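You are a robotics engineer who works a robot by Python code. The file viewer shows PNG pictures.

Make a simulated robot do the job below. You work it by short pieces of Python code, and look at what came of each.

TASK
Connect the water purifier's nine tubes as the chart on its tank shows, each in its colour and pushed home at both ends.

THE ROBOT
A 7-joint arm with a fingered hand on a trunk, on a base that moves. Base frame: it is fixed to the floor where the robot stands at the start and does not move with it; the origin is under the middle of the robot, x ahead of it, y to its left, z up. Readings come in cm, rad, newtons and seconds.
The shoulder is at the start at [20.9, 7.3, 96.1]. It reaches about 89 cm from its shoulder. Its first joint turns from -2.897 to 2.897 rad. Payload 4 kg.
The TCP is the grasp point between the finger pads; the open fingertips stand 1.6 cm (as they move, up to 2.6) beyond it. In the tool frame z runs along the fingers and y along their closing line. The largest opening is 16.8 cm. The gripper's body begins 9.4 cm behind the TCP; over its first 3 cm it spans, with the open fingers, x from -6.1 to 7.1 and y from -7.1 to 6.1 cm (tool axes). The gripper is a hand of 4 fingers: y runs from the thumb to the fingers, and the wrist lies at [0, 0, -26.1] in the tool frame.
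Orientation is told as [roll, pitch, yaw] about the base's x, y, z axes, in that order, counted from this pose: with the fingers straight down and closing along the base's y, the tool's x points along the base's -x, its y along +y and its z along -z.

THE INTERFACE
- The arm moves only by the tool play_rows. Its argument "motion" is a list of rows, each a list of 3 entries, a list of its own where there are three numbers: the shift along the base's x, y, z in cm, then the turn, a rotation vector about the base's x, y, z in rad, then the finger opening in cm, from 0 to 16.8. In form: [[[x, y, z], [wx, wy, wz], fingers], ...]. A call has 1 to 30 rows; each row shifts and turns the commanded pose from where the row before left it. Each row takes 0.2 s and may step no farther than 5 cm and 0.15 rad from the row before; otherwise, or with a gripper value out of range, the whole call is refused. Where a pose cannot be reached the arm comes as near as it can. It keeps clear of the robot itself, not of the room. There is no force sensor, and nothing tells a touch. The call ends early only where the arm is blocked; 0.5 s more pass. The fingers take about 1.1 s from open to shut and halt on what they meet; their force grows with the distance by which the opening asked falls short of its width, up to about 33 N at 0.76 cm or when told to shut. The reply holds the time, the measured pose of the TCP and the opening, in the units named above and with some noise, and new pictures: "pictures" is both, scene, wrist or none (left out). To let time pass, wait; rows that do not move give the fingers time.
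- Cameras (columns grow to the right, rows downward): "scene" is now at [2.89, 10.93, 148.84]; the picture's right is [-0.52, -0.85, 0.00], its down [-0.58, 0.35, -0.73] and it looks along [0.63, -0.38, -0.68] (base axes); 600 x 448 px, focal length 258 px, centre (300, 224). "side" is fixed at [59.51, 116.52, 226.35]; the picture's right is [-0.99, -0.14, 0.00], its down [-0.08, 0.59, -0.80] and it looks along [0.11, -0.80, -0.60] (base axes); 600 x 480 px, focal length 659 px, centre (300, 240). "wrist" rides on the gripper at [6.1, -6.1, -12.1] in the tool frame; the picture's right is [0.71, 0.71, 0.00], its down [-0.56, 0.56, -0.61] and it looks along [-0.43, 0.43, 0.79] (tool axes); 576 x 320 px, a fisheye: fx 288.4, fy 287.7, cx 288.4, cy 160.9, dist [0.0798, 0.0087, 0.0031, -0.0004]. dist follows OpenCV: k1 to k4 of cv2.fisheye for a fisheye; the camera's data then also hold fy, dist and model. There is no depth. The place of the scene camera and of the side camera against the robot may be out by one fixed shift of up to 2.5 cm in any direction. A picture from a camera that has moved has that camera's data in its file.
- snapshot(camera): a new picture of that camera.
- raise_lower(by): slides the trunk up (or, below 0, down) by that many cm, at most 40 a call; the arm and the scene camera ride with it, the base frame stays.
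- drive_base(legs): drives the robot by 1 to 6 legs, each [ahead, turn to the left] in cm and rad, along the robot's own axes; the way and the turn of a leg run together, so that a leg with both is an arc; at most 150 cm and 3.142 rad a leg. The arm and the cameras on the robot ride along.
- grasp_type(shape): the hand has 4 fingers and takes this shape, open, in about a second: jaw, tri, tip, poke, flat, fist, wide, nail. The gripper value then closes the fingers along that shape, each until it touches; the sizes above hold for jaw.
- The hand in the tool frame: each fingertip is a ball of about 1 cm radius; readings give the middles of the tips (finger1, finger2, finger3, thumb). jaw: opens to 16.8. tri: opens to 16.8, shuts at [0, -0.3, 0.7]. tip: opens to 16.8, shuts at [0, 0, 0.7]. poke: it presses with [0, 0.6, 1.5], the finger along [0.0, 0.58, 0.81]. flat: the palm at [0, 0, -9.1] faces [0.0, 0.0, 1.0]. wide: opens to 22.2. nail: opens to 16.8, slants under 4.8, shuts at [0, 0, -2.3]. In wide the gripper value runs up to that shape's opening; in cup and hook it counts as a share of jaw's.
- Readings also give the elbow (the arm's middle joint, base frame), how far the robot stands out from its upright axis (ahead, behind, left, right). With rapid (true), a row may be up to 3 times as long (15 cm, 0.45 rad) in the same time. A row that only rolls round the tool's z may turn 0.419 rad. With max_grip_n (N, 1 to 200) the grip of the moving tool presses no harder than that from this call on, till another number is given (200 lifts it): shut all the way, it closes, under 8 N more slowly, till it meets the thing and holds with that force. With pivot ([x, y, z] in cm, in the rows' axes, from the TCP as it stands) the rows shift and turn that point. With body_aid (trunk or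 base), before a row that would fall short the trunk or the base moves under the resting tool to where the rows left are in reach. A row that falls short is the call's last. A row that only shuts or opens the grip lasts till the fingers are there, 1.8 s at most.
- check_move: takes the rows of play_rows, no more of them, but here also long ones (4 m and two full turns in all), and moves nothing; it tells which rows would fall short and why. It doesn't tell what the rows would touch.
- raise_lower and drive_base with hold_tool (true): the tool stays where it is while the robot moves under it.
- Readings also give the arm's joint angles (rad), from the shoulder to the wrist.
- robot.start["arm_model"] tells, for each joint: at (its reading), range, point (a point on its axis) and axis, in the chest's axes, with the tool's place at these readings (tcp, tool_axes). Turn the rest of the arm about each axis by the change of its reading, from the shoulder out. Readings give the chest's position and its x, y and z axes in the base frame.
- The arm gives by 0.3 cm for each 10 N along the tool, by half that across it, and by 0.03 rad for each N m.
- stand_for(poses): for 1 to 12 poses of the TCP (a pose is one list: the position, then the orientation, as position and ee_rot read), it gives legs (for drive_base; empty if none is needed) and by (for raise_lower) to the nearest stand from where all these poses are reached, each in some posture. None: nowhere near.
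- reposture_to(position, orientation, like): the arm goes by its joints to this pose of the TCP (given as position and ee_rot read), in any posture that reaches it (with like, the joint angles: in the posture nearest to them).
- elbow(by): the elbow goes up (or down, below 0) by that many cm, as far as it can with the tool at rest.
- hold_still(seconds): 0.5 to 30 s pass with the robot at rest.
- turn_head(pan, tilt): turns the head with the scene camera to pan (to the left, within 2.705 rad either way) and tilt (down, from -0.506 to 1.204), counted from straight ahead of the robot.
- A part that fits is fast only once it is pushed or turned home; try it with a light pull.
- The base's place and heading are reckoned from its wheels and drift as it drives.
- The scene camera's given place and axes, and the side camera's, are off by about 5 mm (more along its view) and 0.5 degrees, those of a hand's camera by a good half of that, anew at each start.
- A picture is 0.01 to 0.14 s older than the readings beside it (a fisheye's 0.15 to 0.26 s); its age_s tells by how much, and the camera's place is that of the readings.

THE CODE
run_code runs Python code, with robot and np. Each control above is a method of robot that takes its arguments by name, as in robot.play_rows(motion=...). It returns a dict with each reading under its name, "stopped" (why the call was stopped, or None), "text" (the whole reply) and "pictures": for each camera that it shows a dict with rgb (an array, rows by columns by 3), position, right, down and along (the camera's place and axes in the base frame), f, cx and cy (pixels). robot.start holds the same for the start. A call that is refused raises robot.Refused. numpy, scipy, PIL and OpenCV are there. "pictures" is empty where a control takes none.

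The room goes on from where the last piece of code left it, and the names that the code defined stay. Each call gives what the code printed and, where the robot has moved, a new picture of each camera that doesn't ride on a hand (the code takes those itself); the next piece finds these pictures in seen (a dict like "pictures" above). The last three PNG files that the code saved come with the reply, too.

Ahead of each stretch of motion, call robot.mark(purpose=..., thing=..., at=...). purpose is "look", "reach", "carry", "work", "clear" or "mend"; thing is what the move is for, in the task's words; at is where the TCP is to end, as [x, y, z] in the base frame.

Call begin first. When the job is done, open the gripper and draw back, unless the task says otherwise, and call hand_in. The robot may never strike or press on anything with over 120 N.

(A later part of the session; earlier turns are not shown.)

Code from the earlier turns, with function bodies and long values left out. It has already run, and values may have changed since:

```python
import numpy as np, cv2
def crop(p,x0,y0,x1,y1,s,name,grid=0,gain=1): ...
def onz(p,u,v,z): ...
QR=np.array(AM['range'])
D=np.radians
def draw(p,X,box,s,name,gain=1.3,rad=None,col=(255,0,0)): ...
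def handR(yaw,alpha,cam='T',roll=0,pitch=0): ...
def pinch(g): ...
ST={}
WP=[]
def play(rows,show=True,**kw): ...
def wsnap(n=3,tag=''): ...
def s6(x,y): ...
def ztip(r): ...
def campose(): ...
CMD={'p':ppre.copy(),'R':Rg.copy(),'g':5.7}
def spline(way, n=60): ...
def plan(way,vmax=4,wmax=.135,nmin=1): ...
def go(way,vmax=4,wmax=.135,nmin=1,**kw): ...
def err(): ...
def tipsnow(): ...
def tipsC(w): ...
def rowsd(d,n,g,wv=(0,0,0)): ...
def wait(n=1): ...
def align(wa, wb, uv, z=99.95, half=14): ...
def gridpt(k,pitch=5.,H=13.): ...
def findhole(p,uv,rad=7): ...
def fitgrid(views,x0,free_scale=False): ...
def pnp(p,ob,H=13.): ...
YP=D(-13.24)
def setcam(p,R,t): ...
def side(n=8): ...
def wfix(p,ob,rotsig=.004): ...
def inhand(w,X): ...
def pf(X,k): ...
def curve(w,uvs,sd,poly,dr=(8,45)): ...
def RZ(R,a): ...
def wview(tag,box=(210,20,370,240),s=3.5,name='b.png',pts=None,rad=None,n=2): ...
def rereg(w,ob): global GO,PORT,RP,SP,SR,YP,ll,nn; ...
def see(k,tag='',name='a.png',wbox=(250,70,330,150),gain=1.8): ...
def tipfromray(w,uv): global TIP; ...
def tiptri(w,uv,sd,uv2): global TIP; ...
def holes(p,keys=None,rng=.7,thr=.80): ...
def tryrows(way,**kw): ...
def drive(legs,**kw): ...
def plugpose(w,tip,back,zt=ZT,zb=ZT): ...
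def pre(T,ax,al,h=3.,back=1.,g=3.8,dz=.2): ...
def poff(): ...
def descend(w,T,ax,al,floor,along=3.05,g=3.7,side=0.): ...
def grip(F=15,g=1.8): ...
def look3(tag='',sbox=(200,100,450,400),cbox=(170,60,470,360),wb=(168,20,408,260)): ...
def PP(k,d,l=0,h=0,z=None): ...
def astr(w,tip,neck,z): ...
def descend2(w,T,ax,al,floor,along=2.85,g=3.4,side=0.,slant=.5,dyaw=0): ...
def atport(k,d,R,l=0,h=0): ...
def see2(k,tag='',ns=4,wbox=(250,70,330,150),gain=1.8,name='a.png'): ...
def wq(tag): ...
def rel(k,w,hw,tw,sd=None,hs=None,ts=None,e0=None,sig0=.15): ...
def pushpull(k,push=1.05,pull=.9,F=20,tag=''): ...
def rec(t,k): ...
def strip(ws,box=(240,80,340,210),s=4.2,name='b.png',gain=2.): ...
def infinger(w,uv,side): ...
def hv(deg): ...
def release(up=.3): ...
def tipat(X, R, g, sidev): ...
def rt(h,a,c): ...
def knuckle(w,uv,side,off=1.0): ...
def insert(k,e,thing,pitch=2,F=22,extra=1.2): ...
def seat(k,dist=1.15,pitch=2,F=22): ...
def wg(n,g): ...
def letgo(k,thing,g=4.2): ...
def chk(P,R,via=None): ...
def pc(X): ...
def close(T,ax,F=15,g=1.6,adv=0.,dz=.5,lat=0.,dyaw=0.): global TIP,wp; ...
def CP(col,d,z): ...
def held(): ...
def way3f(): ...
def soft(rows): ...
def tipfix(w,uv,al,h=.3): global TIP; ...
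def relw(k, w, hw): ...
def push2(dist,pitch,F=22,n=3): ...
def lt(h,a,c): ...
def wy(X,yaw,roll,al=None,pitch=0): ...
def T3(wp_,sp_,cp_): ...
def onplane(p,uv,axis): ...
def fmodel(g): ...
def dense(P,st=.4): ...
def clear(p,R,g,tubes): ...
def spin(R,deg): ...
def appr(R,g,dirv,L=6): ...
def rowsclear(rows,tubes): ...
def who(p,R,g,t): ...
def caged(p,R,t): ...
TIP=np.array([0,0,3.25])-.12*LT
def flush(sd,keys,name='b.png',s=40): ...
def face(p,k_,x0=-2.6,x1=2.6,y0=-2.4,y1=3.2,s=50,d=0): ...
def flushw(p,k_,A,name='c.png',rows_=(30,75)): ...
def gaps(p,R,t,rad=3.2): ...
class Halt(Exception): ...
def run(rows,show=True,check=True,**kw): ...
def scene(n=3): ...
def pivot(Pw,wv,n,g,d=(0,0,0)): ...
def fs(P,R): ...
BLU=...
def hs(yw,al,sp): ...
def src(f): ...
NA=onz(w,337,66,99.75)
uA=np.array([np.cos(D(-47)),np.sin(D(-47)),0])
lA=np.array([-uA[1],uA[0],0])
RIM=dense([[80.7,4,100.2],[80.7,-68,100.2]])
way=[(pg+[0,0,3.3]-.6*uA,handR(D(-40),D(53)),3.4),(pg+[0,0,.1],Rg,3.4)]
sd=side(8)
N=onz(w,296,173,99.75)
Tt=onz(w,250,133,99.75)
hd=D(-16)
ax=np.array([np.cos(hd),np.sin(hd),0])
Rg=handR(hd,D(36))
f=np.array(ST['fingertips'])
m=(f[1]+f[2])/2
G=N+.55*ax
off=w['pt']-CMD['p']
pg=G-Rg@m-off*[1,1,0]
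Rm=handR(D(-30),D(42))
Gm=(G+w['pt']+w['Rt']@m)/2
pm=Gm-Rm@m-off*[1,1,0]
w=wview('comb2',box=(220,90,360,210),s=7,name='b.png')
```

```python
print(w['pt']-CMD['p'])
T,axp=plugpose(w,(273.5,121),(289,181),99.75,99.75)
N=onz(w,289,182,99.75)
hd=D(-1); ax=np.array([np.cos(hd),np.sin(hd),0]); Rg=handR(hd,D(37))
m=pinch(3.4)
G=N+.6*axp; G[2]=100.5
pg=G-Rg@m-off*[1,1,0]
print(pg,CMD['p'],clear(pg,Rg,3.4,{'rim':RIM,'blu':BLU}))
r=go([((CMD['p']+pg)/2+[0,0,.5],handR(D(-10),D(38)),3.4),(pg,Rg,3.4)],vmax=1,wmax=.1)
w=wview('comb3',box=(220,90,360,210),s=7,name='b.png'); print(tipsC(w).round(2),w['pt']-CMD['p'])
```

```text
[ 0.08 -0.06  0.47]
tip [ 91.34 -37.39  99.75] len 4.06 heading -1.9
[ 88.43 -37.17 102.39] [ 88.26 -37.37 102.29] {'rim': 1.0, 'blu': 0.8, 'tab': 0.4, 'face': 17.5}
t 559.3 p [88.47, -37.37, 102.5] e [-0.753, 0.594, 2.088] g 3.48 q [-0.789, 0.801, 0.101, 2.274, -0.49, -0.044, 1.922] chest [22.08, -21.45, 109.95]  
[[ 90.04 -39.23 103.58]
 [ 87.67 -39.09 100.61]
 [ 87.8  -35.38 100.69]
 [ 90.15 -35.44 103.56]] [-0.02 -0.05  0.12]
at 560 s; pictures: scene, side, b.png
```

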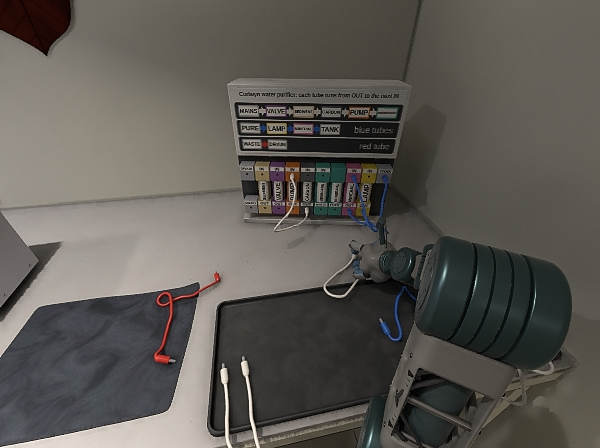

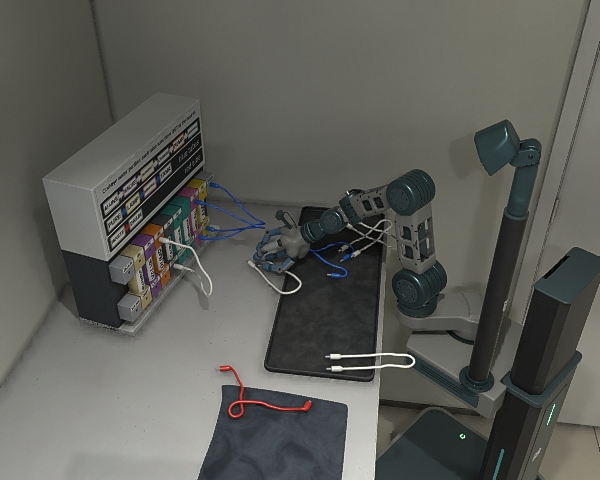

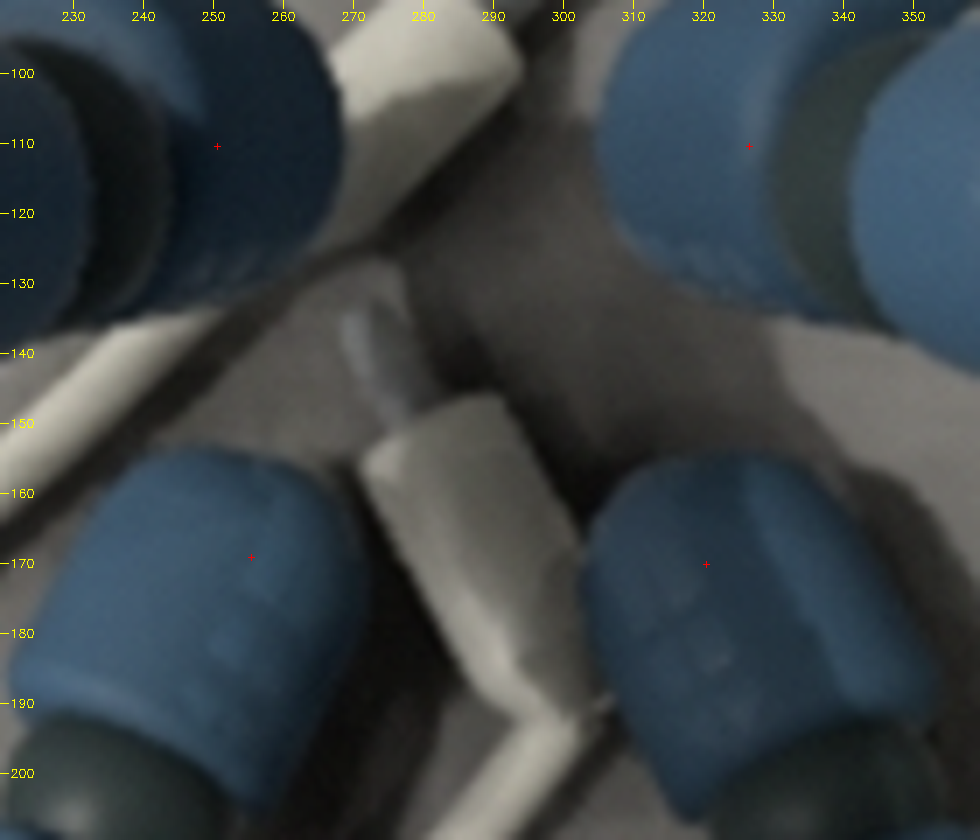

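```python
print(len(WP))
for i,x in enumerate(WP):
    st=x.get('st',{})
    if 'fingertips' not in st: continue
    f=np.array(st['fingertips']); d=np.linalg.norm(f[1]-f[2]); mx=np.abs(f[:,:2]).max()
    if (d<3.0 or mx>8) and 'Rt' in x:
        tp=f@x['Rt'].T+x['pt']; al=np.degrees(np.arcsin(-x['Rt'][2,2]))
        print(i,x.get('tag'),'t',st.get('t'),'d %.2f'%d,'du %.2f'%np.linalg.norm(f[0]-f[3]),'z %.2f %.2f'%(tp[1,2],tp[2,2]),'al %.0f'%al, (f.round(1).tolist() if mx>8 else ''))
```

```text
202
8 w4a shut t 17.0 d 1.98 du 1.30 z 100.70 100.69 al 38 
9 w4a lifted t 18.7 d 1.98 du 1.28 z 114.57 114.56 al 38 
10 after drive t 35.7 d 1.98 du 1.28 z 114.57 114.56 al 38 
11 wayA t 38.8 d 1.98 du 1.28 z 118.06 118.08 al 12 
12 pre b4 t 40.8 d 2.00 du 1.28 z 105.20 105.29 al 10 
13 near b4 t 41.9 d 2.00 du 1.28 z 105.30 105.38 al 10 
14 in 1.3 t 43.0 d 2.00 du 1.28 z 105.21 105.30 al 10 
15 home t 44.1 d 2.00 du 1.28 z 105.28 105.37 al 10 
16 pull t 45.0 d 2.00 du 1.28 z 105.37 105.46 al 10 
19 turned t 59.5 d 1.84 du 1.87 z 101.58 101.70 al 66 
20 turned t 59.5 d 1.84 du 1.87 z 101.58 101.70 al 66 
21 laid t 66.8 d 1.84 du 1.79 z 100.49 100.53 al 79 
23 over tube t 76.0 d 2.79 du 2.86 z 101.30 101.31 al 37 
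24 astride t 78.0 d 2.77 du 2.86 z 100.03 99.96 al 42 
25 shut t 79.9 d 1.76 du 1.30 z 100.15 100.08 al 42 
26 lift t 82.0 d 1.65 du 1.30 z 101.36 101.47 al 42 
27 lift t 87.7 d 1.65 du 1.30 z 105.19 105.30 al 42 
28 laid2 t 92.6 d 1.65 du 1.30 z 100.06 100.18 al 42 
31 dangle t 103.2 d 1.87 du 1.18 z 105.03 105.15 al 40 
32 laid3 t 109.4 d 1.87 du 1.18 z 100.00 100.12 al 42 
36 pinched t 116.1 d 2.48 du 1.41 z 100.11 100.10 al 35 
37 lifted t 117.3 d 2.48 du 1.41 z 104.57 104.56 al 35 
38 after drive2 t 133.9 d 2.54 du 1.34 z 104.76 104.54 al 35 
39 pre t3 t 137.7 d 2.51 du 1.34 z 118.85 119.69 al 32 
40 near t3 t 138.7 d 2.51 du 1.34 z 118.82 119.66 al 32 
41 in t3 t 140.4 d 2.50 du 1.34 z 118.87 119.90 al 32 
42 home t3 t 141.9 d 2.48 du 1.30 z 119.08 120.04 al 33 
43 pull t3 t 142.9 d 2.45 du 1.35 z 118.98 119.71 al 32 
47 red lifted t 156.3 d 1.67 du 1.59 z 104.83 104.62 al 84 
48 red over t 162.6 d 1.56 du 1.47 z 111.26 111.24 al 90 
49 red low t 172.8 d 1.56 du 1.47 z 106.55 106.52 al 90 
52 red pinched t 191.3 d 2.48 du 1.41 z 100.56 100.63 al 45 
53 red parked t 204.5 d 2.38 du 1.30 z 100.44 100.55 al 45 
56 lifted t 216.0 d 2.69 du 2.61 z 114.08 114.12 al 38 
58 pinched t 225.3 d 2.42 du 1.32 z 100.65 100.58 al 41 
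59 x t 225.3 d 2.42 du 1.32 z 100.65 100.58 al 41 
60 lift t 229.3 d 2.42 du 1.32 z 135.64 135.51 al 16 
61 lift2 t 229.3 d 2.42 du 1.32 z 135.64 135.51 al 16 
62 front t 238.2 d 2.45 du 1.32 z 135.69 135.76 al 16 
63 lay t 245.0 d 2.03 du 2.12 z 126.28 126.30 al 23 
66 pinched t 250.2 d 2.86 du 2.38 z 100.02 100.03 al 42 
67 lifted t 253.0 d 2.86 du 2.25 z 106.58 106.58 al 42 
68 hang t 259.4 d 2.37 du 2.39 z 133.78 133.85 al 22 
71 pinched t 265.1 d 2.44 du 1.34 z 100.07 100.12 al 41 
72 half t 269.0 d 2.44 du 1.29 z 123.81 123.84 al 35 
73 hang t 276.3 d 2.44 du 1.24 z 132.19 132.20 al 25 
74 laid t 282.0 d 2.38 du 1.28 z 121.72 121.80 al 35 
75 pre b8 t 287.5 d 1.87 du 1.28 z 106.83 106.61 al 42 
76 near b8 t 293.4 d 1.92 du 2.09 z 106.59 106.74 al 42 
77 after drop t 293.4 d 1.92 du 2.09 z 106.59 106.74 al 42 
80 pinched t 297.9 d 2.67 du 1.84 z 100.04 100.04 al 38 
81 near b8 t 299.6 d 2.67 du 1.98 z 106.13 106.69 al 37 
82 in b8 t 302.3 d 2.67 du 1.98 z 105.84 106.41 al 37 
83 push b8 t 306.5 d 2.61 du 1.41 z 105.97 106.45 al 38 
84 pull b8 t 307.5 d 2.66 du 1.57 z 105.89 106.46 al 37 
85 pull2 b8 t 310.3 d 2.66 du 1.57 z 105.89 106.42 al 37 
90 pinched t 326.1 d 2.63 du 1.53 z 99.92 99.99 al 35 
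91 near b8 t 328.3 d 2.63 du 1.53 z 106.08 106.69 al 34 
92 in b8 t 330.6 d 2.63 du 1.53 z 105.85 106.47 al 34 
93 push b8 t 331.8 d 2.33 du 1.34 z 106.07 106.57 al 32 
94 push2 b8 t 334.6 d 2.33 du 1.35 z 106.13 106.64 al 32 
95 pull b8 t 335.7 d 2.33 du 1.35 z 106.17 106.67 al 31 
96 open b8 t 337.8 d 1.95 du 1.75 z 106.79 107.19 al 31 
100 pinched t 344.0 d 2.57 du 1.51 z 100.07 100.03 al 35 
101 near t7 t 346.4 d 2.57 du 1.51 z 119.07 119.57 al 34 
102 in t7 t 349.1 d 2.57 du 1.51 z 118.99 119.49 al 34 
103 push t7 t 352.5 d 2.46 du 1.37 z 119.22 119.75 al 34 
104 push2 t7 t 353.2 d 2.46 du 1.37 z 119.30 119.83 al 34 
105 pull t7 t 354.3 d 2.46 du 1.40 z 119.29 119.90 al 33 
106 open t7 t 356.9 d 1.75 du 1.93 z 119.73 120.16 al 33 
111 pinched t 366.0 d 2.61 du 2.31 z 100.60 100.67 al 39 
112 hang t 370.1 d 2.40 du 2.33 z 134.75 134.77 al 13 
115 pinched t 376.0 d 2.55 du 1.53 z 100.44 100.53 al 37 
116 hang t 380.3 d 1.80 du 1.85 z 134.97 135.13 al 13 
117 look t 380.3 d 1.80 du 1.85 z 134.97 135.13 al 13 
120 pinched t 385.9 d 2.57 du 1.60 z 100.07 100.06 al 40 
121 back t 387.9 d 2.57 du 1.60 z 101.41 101.40 al 40 
122 near b7 t 391.8 d 2.30 du 1.40 z 107.05 105.40 al 24 
123 in b7 t 394.4 d 1.96 du 1.98 z 107.09 105.63 al 24 
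124 look t 394.4 d 1.96 du 1.98 z 107.09 105.63 al 24 
127 pinched t 399.5 d 2.55 du 1.50 z 100.08 100.10 al 40 
128 near b7 t 402.1 d 2.36 du 1.44 z 106.81 105.84 al 34 
129 unrolled t 403.9 d 2.14 du 1.38 z 106.72 106.32 al 39 
130 now t 403.9 d 2.14 du 1.38 z 106.72 106.32 al 39 
131 left t 404.7 d 2.14 du 1.42 z 106.57 106.17 al 39 
132 in b7 t 405.7 d 2.14 du 1.42 z 106.55 106.15 al 39 
133 push b7 t 406.9 d 2.14 du 1.42 z 106.78 106.39 al 39 
134 regrip b7 t 408.9 d 2.47 du 1.48 z 106.13 105.60 al 39 
135 push b7 t 412.0 d 2.47 du 1.33 z 106.25 105.71 al 36 
136 pull b7 t 413.1 d 2.47 du 1.33 z 106.12 105.58 al 36 
141 tube t 422.1 d 2.08 du 1.60 z 100.10 100.13 al 35 
142 drawn t 423.9 d 2.04 du 1.84 z 100.20 100.19 al 35 
146 pinched t 428.9 d 2.48 du 1.50 z 100.01 100.08 al 35 
147 t9 t 433.0 d 2.44 du 1.50 z 118.85 119.46 al 34 
148 chk t 433.0 d 2.44 du 1.50 z 118.85 119.46 al 34 
151 closed t 441.3 d 1.97 du 1.97 z 100.71 101.08 al 45 
152 lifted t 442.4 d 1.97 du 1.97 z 103.27 103.64 al 45 
153 t9 t 444.9 d 1.86 du 1.84 z 118.36 117.95 al 0 
154 t9b t 444.9 d 1.86 du 1.84 z 118.36 117.95 al 0 
155 in t9 t 455.5 d 1.86 du 1.79 z 118.07 117.67 al -0 
156 push t9 t 456.4 d 1.91 du 1.79 z 118.26 117.83 al 0 
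157 pull t9 t 457.2 d 1.91 du 1.78 z 118.31 117.88 al 0 
159 grip t9 t 464.1 d 1.97 du 1.80 z 118.10 117.59 al 0 
160 push t9 t 465.1 d 1.88 du 1.75 z 118.44 117.84 al 0 
161 pull t9 t 465.8 d 1.88 du 1.75 z 118.31 117.71 al -0 
163 grip t9 t 469.3 d 1.80 du 1.96 z 118.39 117.88 al 0 
164 push t9 t 470.2 d 1.80 du 1.88 z 118.42 117.92 al 0 
165 push t9 t 470.7 d 1.80 du 1.88 z 118.42 117.92 al 0 
166 ease t9 t 471.8 d 1.80 du 1.99 z 118.39 117.90 al 0 
167 t9 held t 471.8 d 1.80 du 1.99 z 118.39 117.90 al 0 
171 caged t 481.5 d 1.99 du 1.58 z 101.12 101.21 al 88 
172 hang t 481.5 d 1.99 du 1.58 z 101.12 101.21 al 88 
173 hang t 485.1 d 1.59 du 1.44 z 125.81 125.92 al 45 
174 laid t 488.9 d 1.59 du 1.44 z 122.72 122.84 al 46 
176 in loop t 495.9 d 1.85 du 1.75 z 101.88 101.81 al 90 
181 pinched t 507.6 d 2.09 du 1.26 z 100.67 100.62 al 52 
182 astride t 508.9 d 2.89 du 3.13 z 100.75 100.76 al 52 
184 pinched t 511.2 d 2.39 du 1.35 z 100.55 100.61 al 41 
185 tipped t 513.2 d 2.08 du 1.27 z 102.46 102.37 al 79 
187 swept t 523.5 d 1.31 du 1.37 z 107.03 107.06 al 18 
188 eased t 525.4 d 1.31 du 1.37 z 108.16 108.19 al 18 
192 w1 t 532.4 d 1.94 du 2.16 z 100.79 100.62 al 81 
193 w1 t 534.3 d 1.51 du 1.79 z 111.45 111.18 al 75 
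194 w1 t 538.5 d 1.51 du 1.79 z 112.49 111.57 al 47 
195 w1 t 543.3 d 1.42 du 1.79 z 116.64 115.89 al 47 
196 w1 t 547.8 d 1.42 du 1.79 z 103.23 102.61 al 58
at 560 s; pictures: none, as the robot has not moved
```

```python
crop(w,180,40,360,220,5.5,'b.png',grid=10,gain=1.6)
sd=side(8)
crop(sd,235,240,305,300,14,'c.png',grid=5,gain=1.3)
```

```text
at 560 s; pictures: b.png, c.png
```

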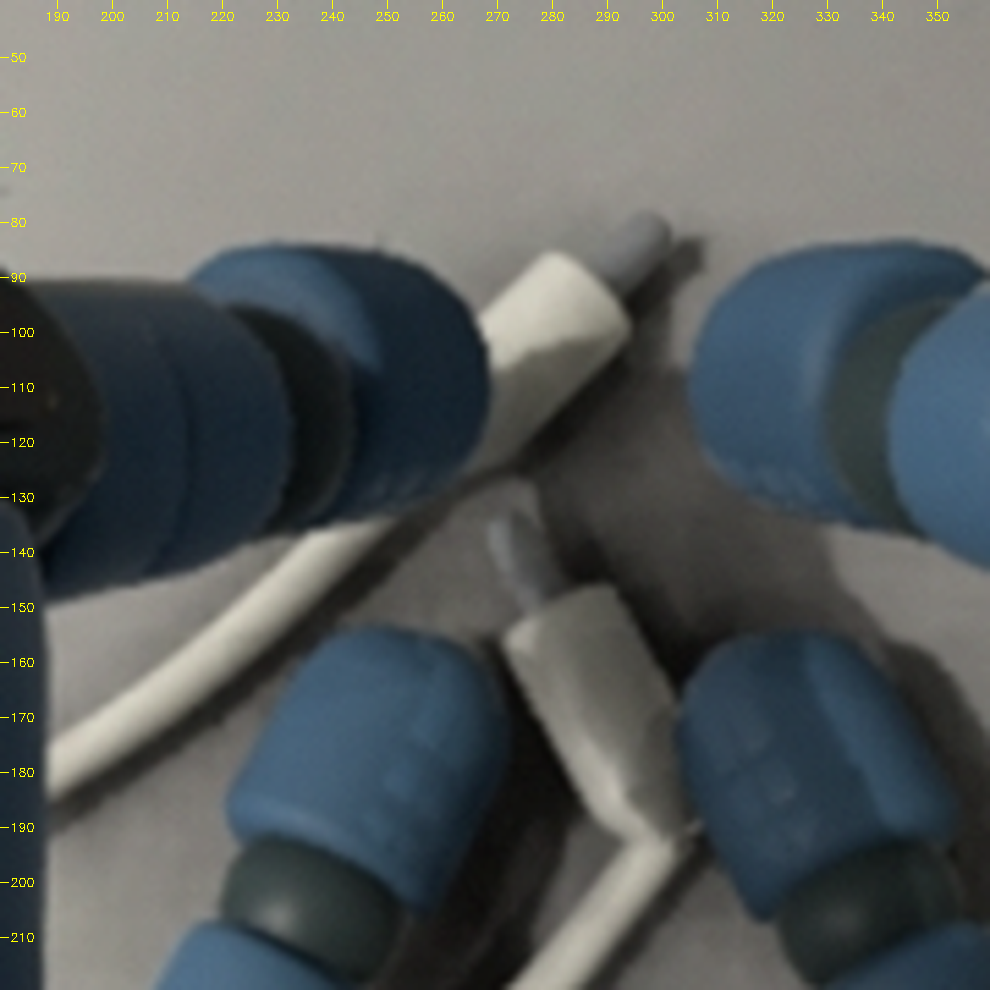

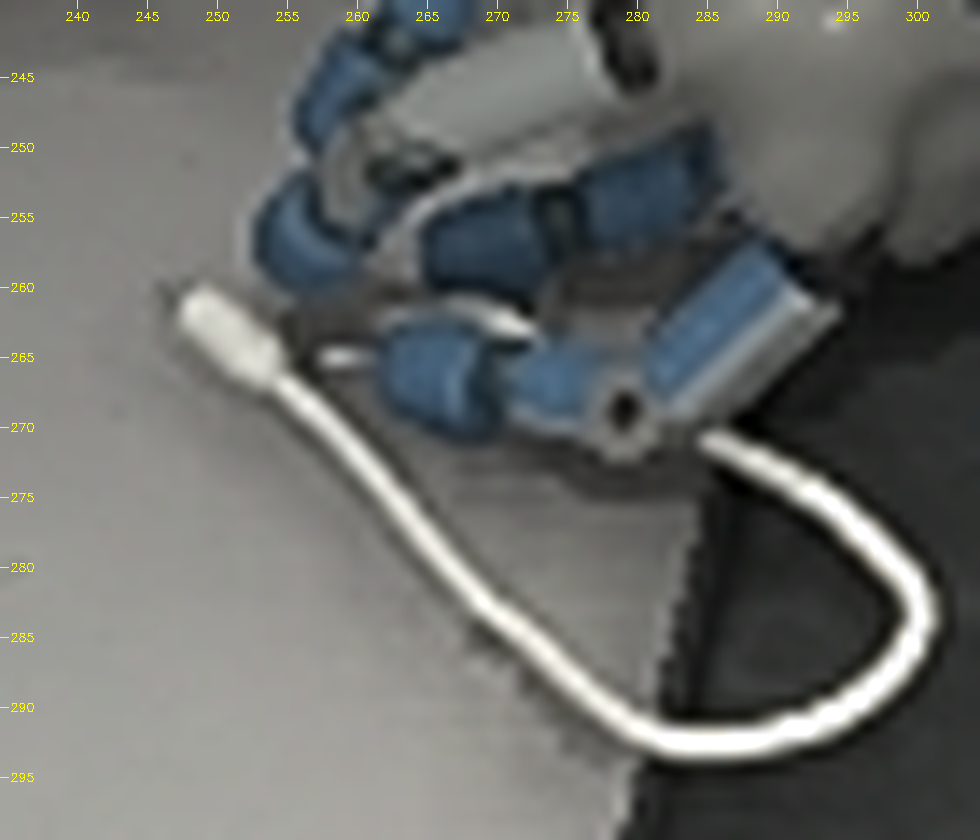

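```python
TB,axB=plugpose(w,(299,80),(246,135),99.75,99.65)
lB=np.array([-axB[1],axB[0],0]); axB[2]=0
for nm,X in [('Atip',onz(w,271,134,99.75)),('Aneck',onz(w,299,193,99.75)),('legB',onz(w,190,181,99.7))]: print(nm,round((X-TB)@axB,1),round((X-TB)@lB,1))
hd=np.arctan2(axB[1],axB[0])+D(2)
def at_(G,R,g=3.4): return np.array(G)-R@pinch(g)
R1=handR((hd+D(-1))/2,D(42)); R2=handR(hd,D(43)); R3=handR(hd,D(35.5))
G2=TB-8.4*axB; G2[2]=100.45
G3=TB-3.35*axB; G3[2]=100.45
G1=(G2+[87.7,-37.2,0])/2; G1[2]=102.3
way=[(CMD['p']+[0,0,1.3],handR(D(-6),D(39)),3.4),(at_(G1,R1),R1,3.4),(at_(G2,R2)+[0,0,1.2],R2,3.4),(at_(G2+.5*axB,R2),R2,3.4)]
rows=plan(way,vmax=1.5,wmax=.12); print(len(rows),rowsclear(rows,{'rim':RIM,'blu':BLU}),clear(at_(G3,R3),R3,3.4,{'rim':RIM,'blu':BLU}),G2,G3)
print(robot.check_move(motion=plan(way+[(at_(G3,R3),R3,3.4)],vmax=1.5,wmax=.12))['text'][:200])
```

```text
tip [ 94.09 -38.11  99.75] len 5.16 heading -42.3
Atip -4.1 -1.2
Aneck -5.8 -4.9
legB -9.6 0.6
8 {'rim': 0.8, 'blu': -0.7, 'tab': 0.3, 'face': 17.6} {'rim': 2.9, 'blu': -0.3, 'tab': 0.3, 'face': 14.0} [ 87.89 -32.45 100.45] [ 91.62 -35.85 100.45]
every row is in reach
fingertips at the last pose, as now bent (base frame): [[91.9, -38.9, 103.5], [90.4, -37.5, 100.4], [92.7, -34.7, 100.5], [94.4, -36.1, 103.4]]
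at 560 s; pictures: scene, side
```

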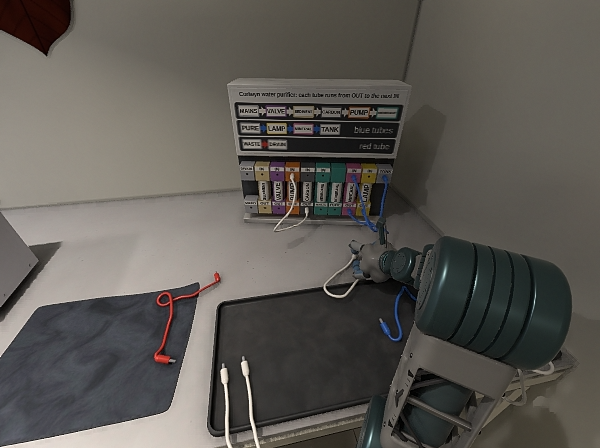

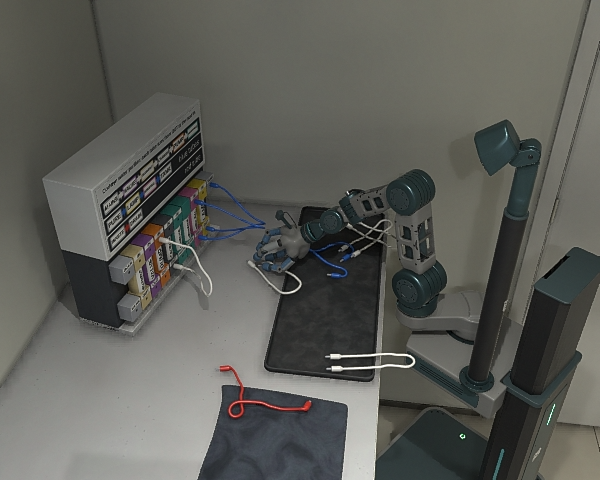

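```python
G2=TB-7.0*axB+.1*lB; G2[2]=100.5
G1=(G2+[87.7,-37.2,0])/2; G1[2]=102.2
way=[(CMD['p']+[0,0,1.2],handR(D(-6),D(39)),3.4),(at_(G1,R1),R1,3.4),(at_(G2,R2)+[0,0,1.1],R2,3.4),(at_(G2+.4*axB,R2),R2,3.4)]
robot.mark(purpose='reach',thing='white tube, first plug',at=[float(x) for x in at_(G3,R3)])
r=go(way,vmax=1.5,wmax=.12,show=False)
G3=TB-3.4*axB; G3[2]=100.4
r=go([(at_(G3,R3)+[0,.1,0],R3,3.4)],vmax=.8,wmax=.06)
w=wview('astrideB',box=(220,90,360,210),s=7,name='b.png'); print(tipsC(w).round(2),w['pt']-CMD['p'])
```

```text
t 563.3 p [91.99, -36.49, 102.35] e [-0.775, 0.615, 1.394] g 3.39 q [-1.229, 0.681, 0.36, 1.939, 0.489, -0.005, 2.745] chest [22.05, -21.47, 110.03]  
[[ 92.03 -38.92 103.48]
 [ 90.34 -37.44 100.4 ]
 [ 92.88 -34.64 100.44]
 [ 94.51 -36.06 103.42]] [ 0.08 -0.32  0.04]
at 564 s; pictures: scene, side, b.png
```

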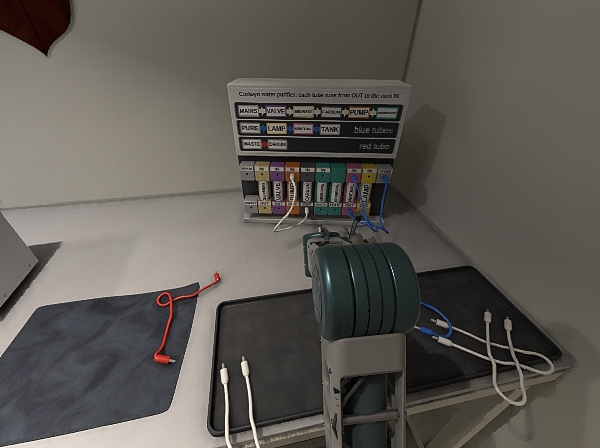

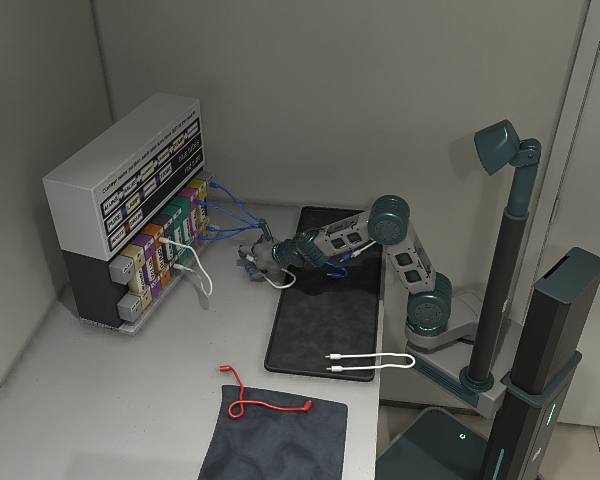

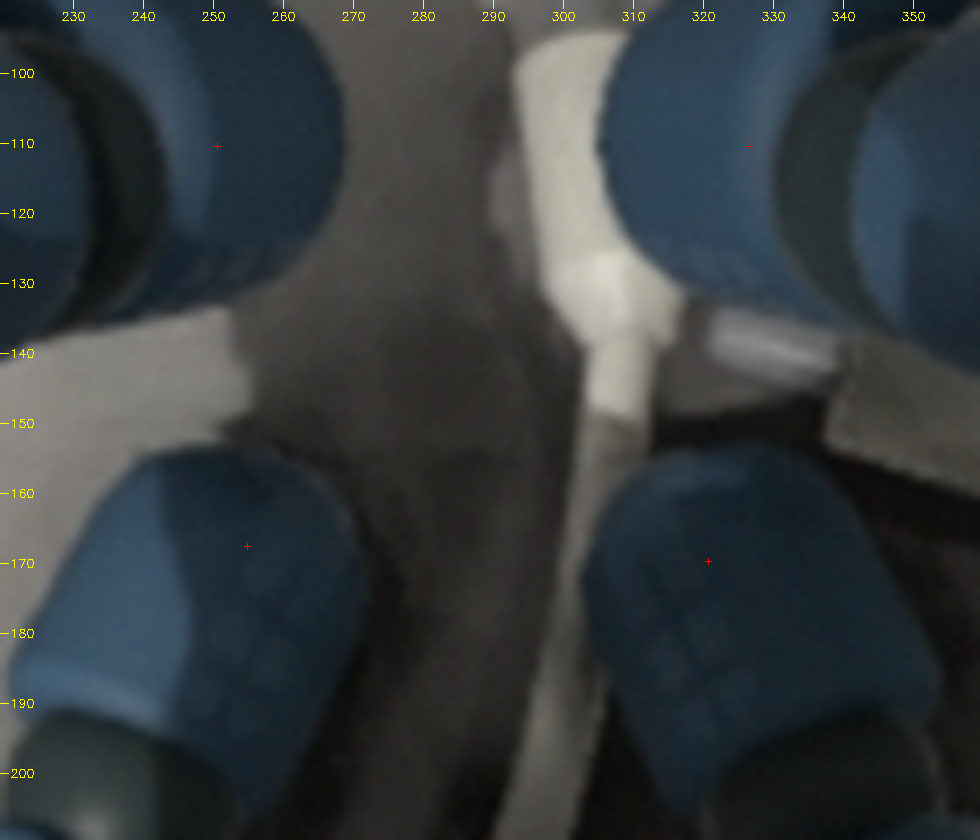

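```python
crop(w,150,40,430,300,3.6,'b.png',grid=20,gain=1.9)
sd=side(8)
crop(sd,225,230,305,300,12,'c.png',grid=5,gain=1.3)
TB,axB=plugpose(w,(300,78),(308,138),99.75,99.75); lB=np.array([-axB[1],axB[0],0])
print(tipsC(w).round(2))
```

```text
tip [ 96.02 -40.87  99.75] len 4.37 heading -34.8
[[ 92.03 -38.92 103.48]
 [ 90.34 -37.44 100.4 ]
 [ 92.88 -34.64 100.44]
 [ 94.51 -36.06 103.42]]
at 564 s; pictures: b.png, c.png
```

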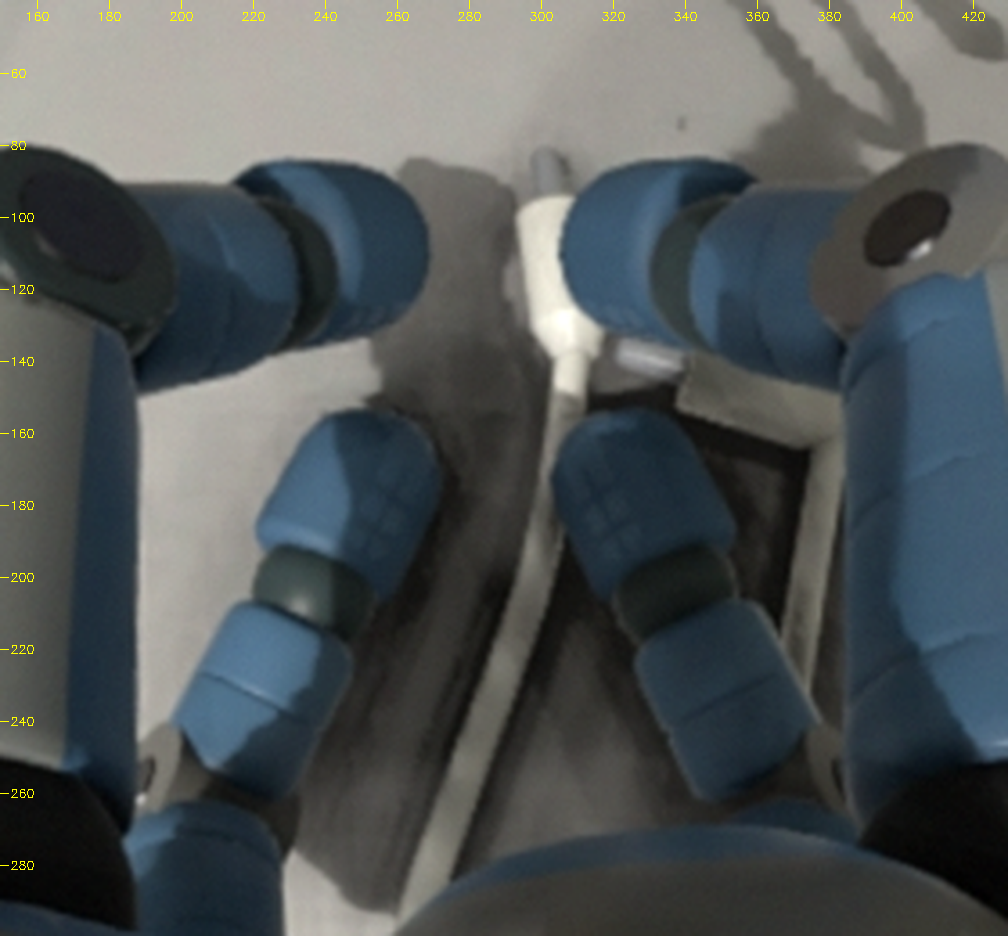

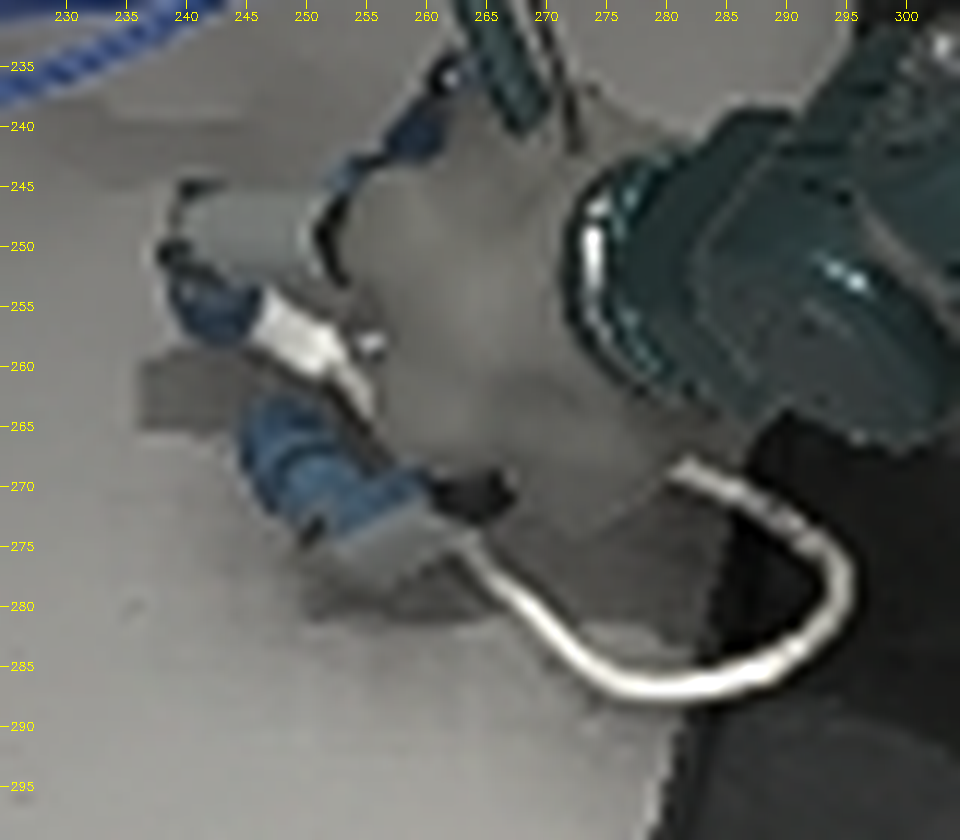

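```python
TB,axB=plugpose(w,(300.5,81),(308,138),99.75,99.75); lB=np.array([-axB[1],axB[0],0])
hd=D(-36); R2=handR(hd,D(47)); R3=handR(hd,D(35.5))
off=(w['pt']-CMD['p'])*[1,1,0]; m0=(tipsC(w)[1]+tipsC(w)[2])/2; print((m0-TB)@axB,(m0-TB)@lB)
Ga=m0-.7*lB; Ga[2]=100.5
Gb=TB-3.4*axB; Gb[2]=100.4
r=go([(at_(Ga,R2)-off,R2,3.4)],vmax=1,wmax=.1,show=False)
r=go([(at_(Gb,R2)-off,R2,3.4)],vmax=.8,wmax=.06)
w=wview('astrideB',box=(200,70,400,230),s=5,name='b.png'); print(tipsC(w).round(2),w['pt']-CMD['p'])
```

```text
tip [ 95.82 -40.74  99.75] len 4.13 heading -34.9
-6.136786768847755 1.4482789141122965
t 566.6 p [93.72, -39.21, 102.18] e [-0.579, 0.506, 1.574] g 3.42 q [-1.056, 0.63, 0.368, 1.761, 0.293, 0.297, 2.576] chest [22.07, -21.47, 110.03]  
[[ 94.19 -41.89 102.95]
 [ 92.02 -40.17 100.47]
 [ 94.26 -37.22 100.4 ]
 [ 96.43 -38.83 102.89]] [ 0.21 -0.23 -0.  ]
at 567 s; pictures: scene, side, b.png
```

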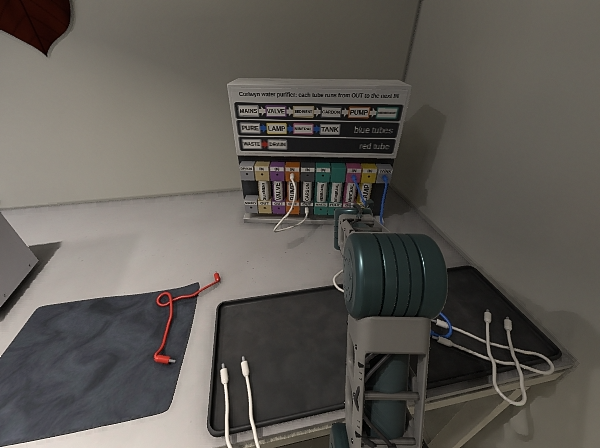

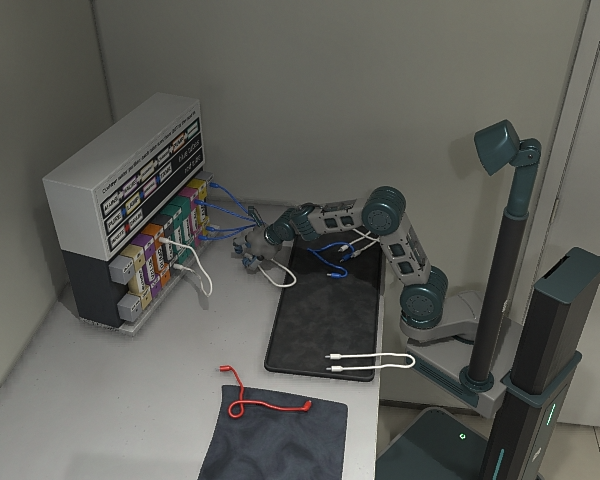

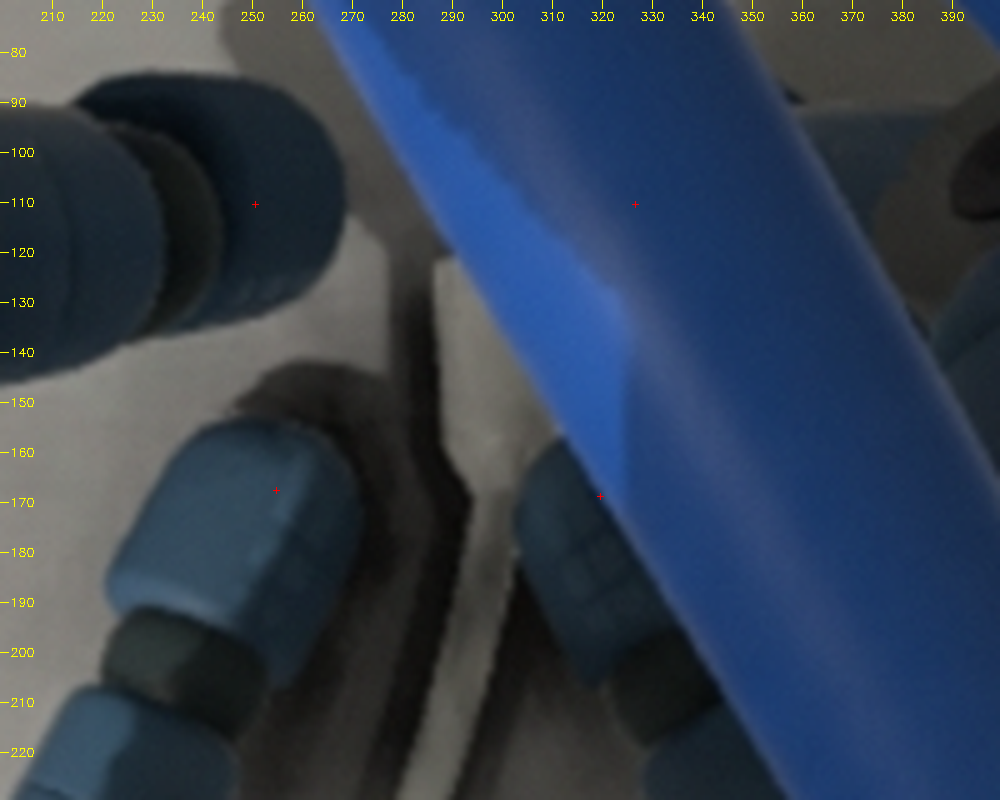

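```python
crop(w,0,0,576,320,1.8,'b.png',grid=20,gain=1.7)
sd=side(8)
crop(sd,195,185,305,300,8,'c.png',grid=10,gain=1.3)
```

```text
at 567 s; pictures: b.png, c.png
```

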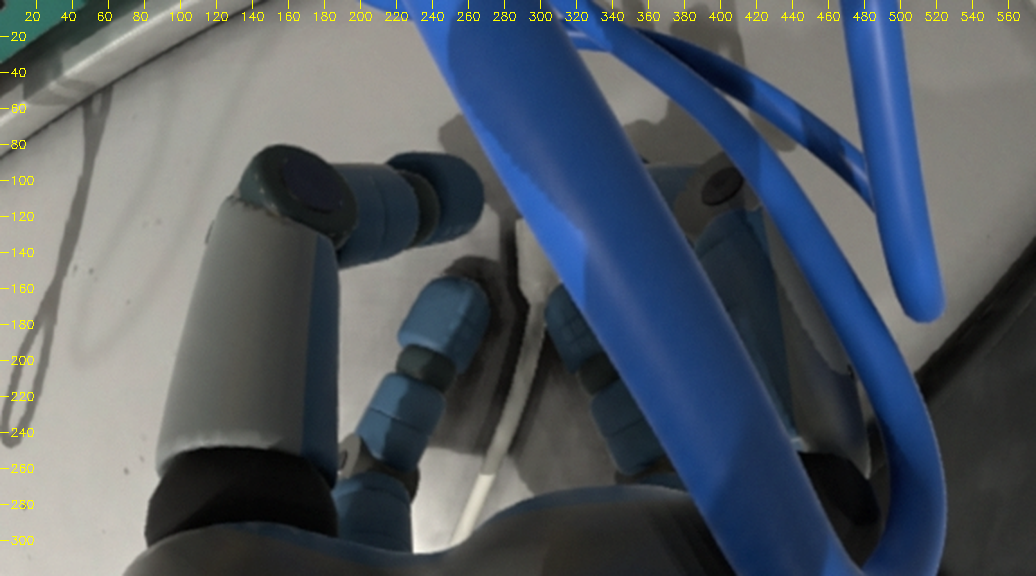

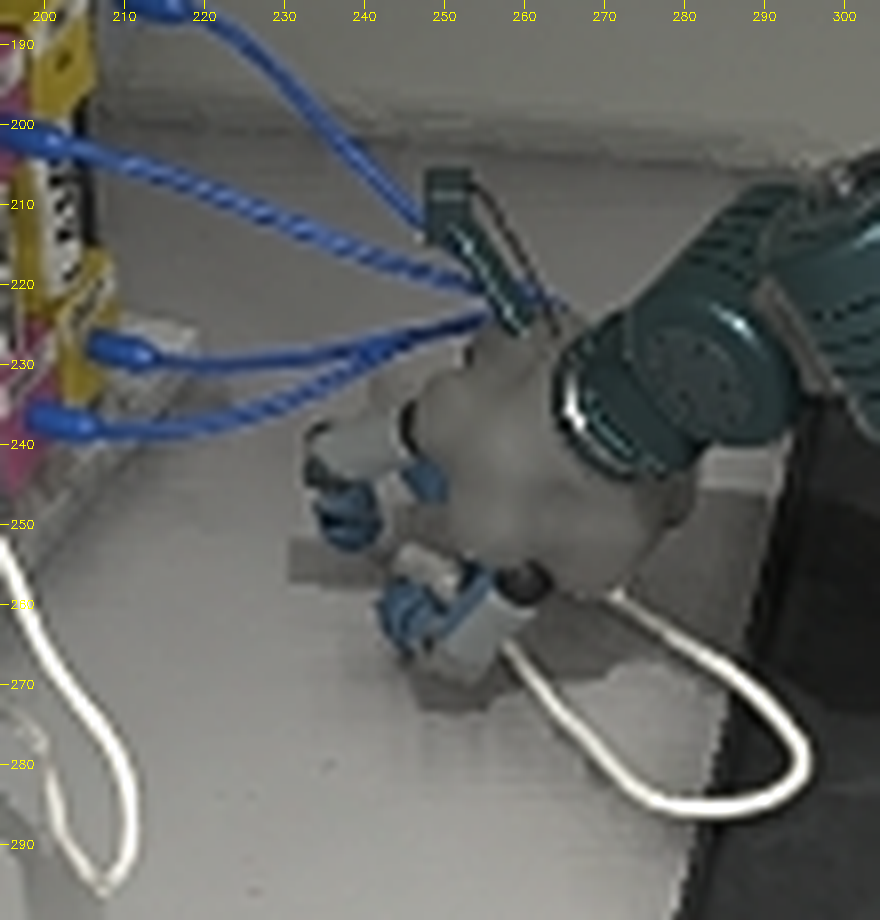

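```python
N=onz(w,298,168,99.75); F0=onz(w,296.5,121,99.75); axB=(F0-N)/np.linalg.norm(F0-N); lB=np.array([-axB[1],axB[0],0]); print(N,np.degrees(np.arctan2(axB[1],axB[0])))
m0=(tipsC(w)[1]+tipsC(w)[2])/2; print((m0-N)@axB,(m0-N)@lB)
off=(w['pt']-CMD['p'])*[1,1,0]
R3=handR(D(-35),D(35.5)); Gb=N+.7*axB; Gb[2]=100.42
Rm=handR(D(-35.5),D(45)); Gm=N+.55*axB+.1*lB; Gm[2]=100.45
r=go([(at_(Gm,Rm)-off,Rm,3.4),(at_(Gb,R3)-off,R3,3.4)],vmax=.8,wmax=.07)
w=wview('astrideB',box=(200,70,400,230),s=5,name='b.png'); print(tipsC(w).round(2),w['pt']-CMD['p'])
```

```text
[ 92.8  -39.25  99.75] -34.45203624972576
-0.03644277297365283 0.6467934318826329
t 568.1 p [93.5, -39.94, 102.3] e [-0.779, 0.614, 1.489] g 3.42 q [-1.112, 0.696, 0.346, 1.946, 0.311, -0.059, 2.606] chest [22.05, -21.46, 110.03]  
[[ 93.81 -42.33 103.51]
 [ 92.06 -40.97 100.52]
 [ 94.25 -37.98 100.48]
 [ 96.01 -39.24 103.45]] [ 0.   -0.08  0.04]
at 568 s; pictures: scene, side, b.png
```

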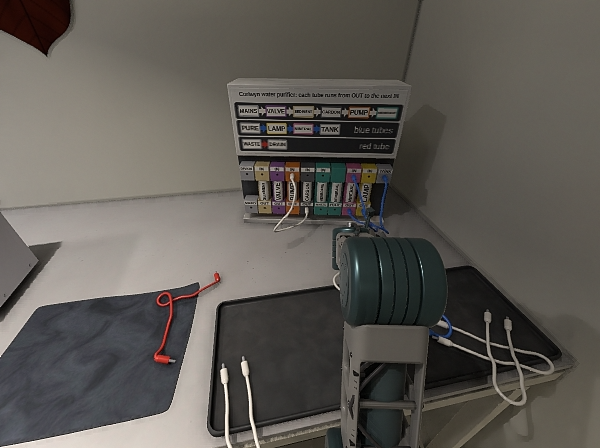

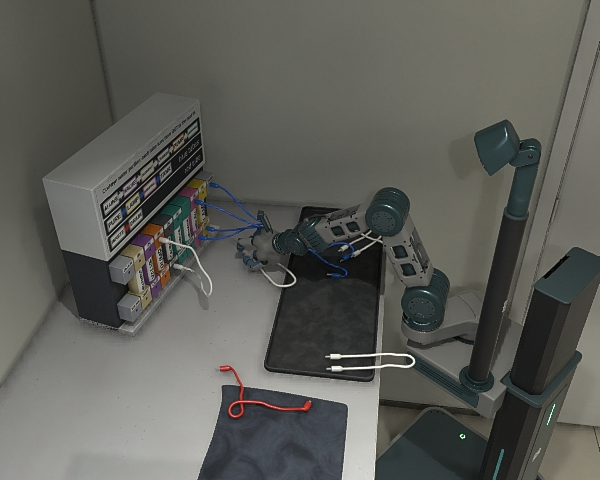

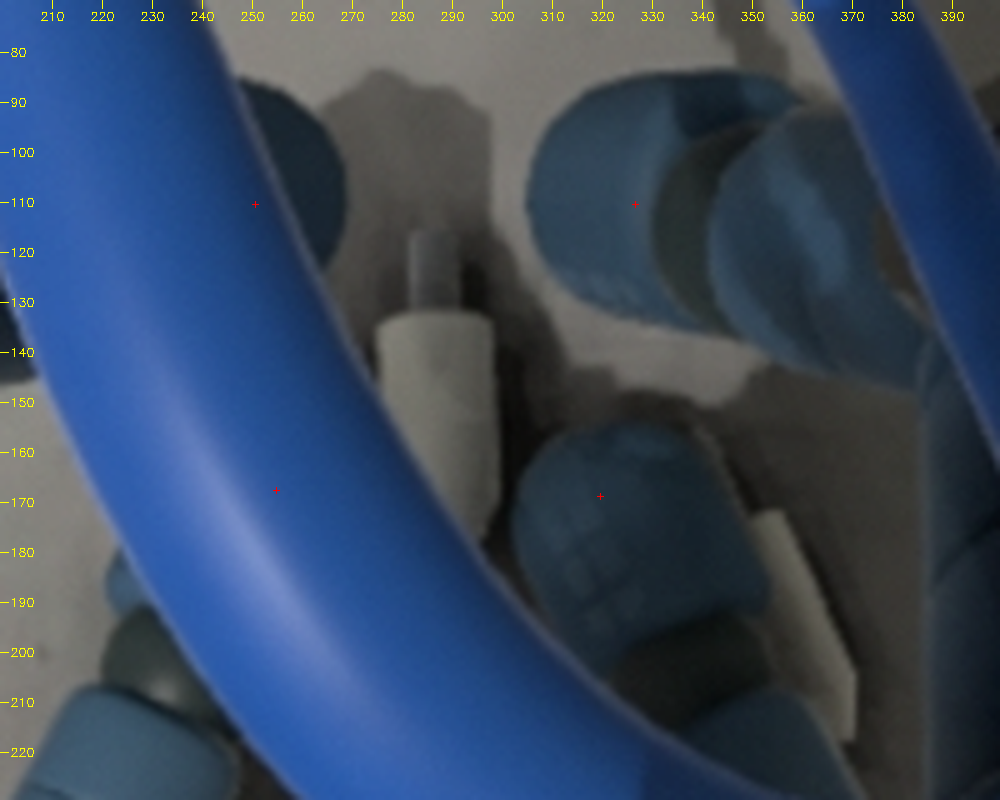

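```python
T,ax=astr(w,(286.5,116),(288.5,181),99.75)
axh=close(T,ax,F=15,g=1.5,adv=-.05,dz=.48); held()
robot.mark(purpose='carry',thing='white tube, first plug to PUMP OUT',at=[float(x) for x in atport('b3',.6,handR(YP,D(35)))])
p0=CMD['p'].copy()
r=go([(p0+[-.3,1.2,1.0],handR(D(-32),D(35.5)),1.5),(p0+[-1.5,6,1.6],handR(D(-24),D(35)),1.5),(p0+[-1.5,12,3.5],handR(D(-16),D(35)),1.5)],vmax=2.2,wmax=.08)
w=wq('B lifted'); held()
draw(w,[w['pt']+w['Rt']@TIP],(200,70,400,230),5,'b.png',1.5)
sd=side(2)
crop(sd,165,205,305,320,7,'c.png',grid=10,gain=1.3)
```

```text
tip [ 96.16 -41.52  99.75] len 4.22 heading -33.3
along 3.63 lat -0.06 h 0.75
along 3.29 h 0.76 g 1.5 [[0.83, -0.78, 0.52], [-1.15, -1.16, 0.64], [-1.2, 1.17, 0.64], [1.03, 1.04, 0.51]] TIP [0.5  0.1  3.48] [285.63 108.86]
t 569.4 d 2.33 g 1.5
t 571.4 p [92.11, -27.96, 105.42] e [-0.79, 0.619, 1.81] g 1.54 q [-1.175, 0.677, 0.11, 2.149, 0.113, -0.072, 2.442] chest [22.06, -21.47, 110.03]  
t 571.4 d 2.39 g 1.54
at 571 s; pictures: scene, side, b.png, c.png
```

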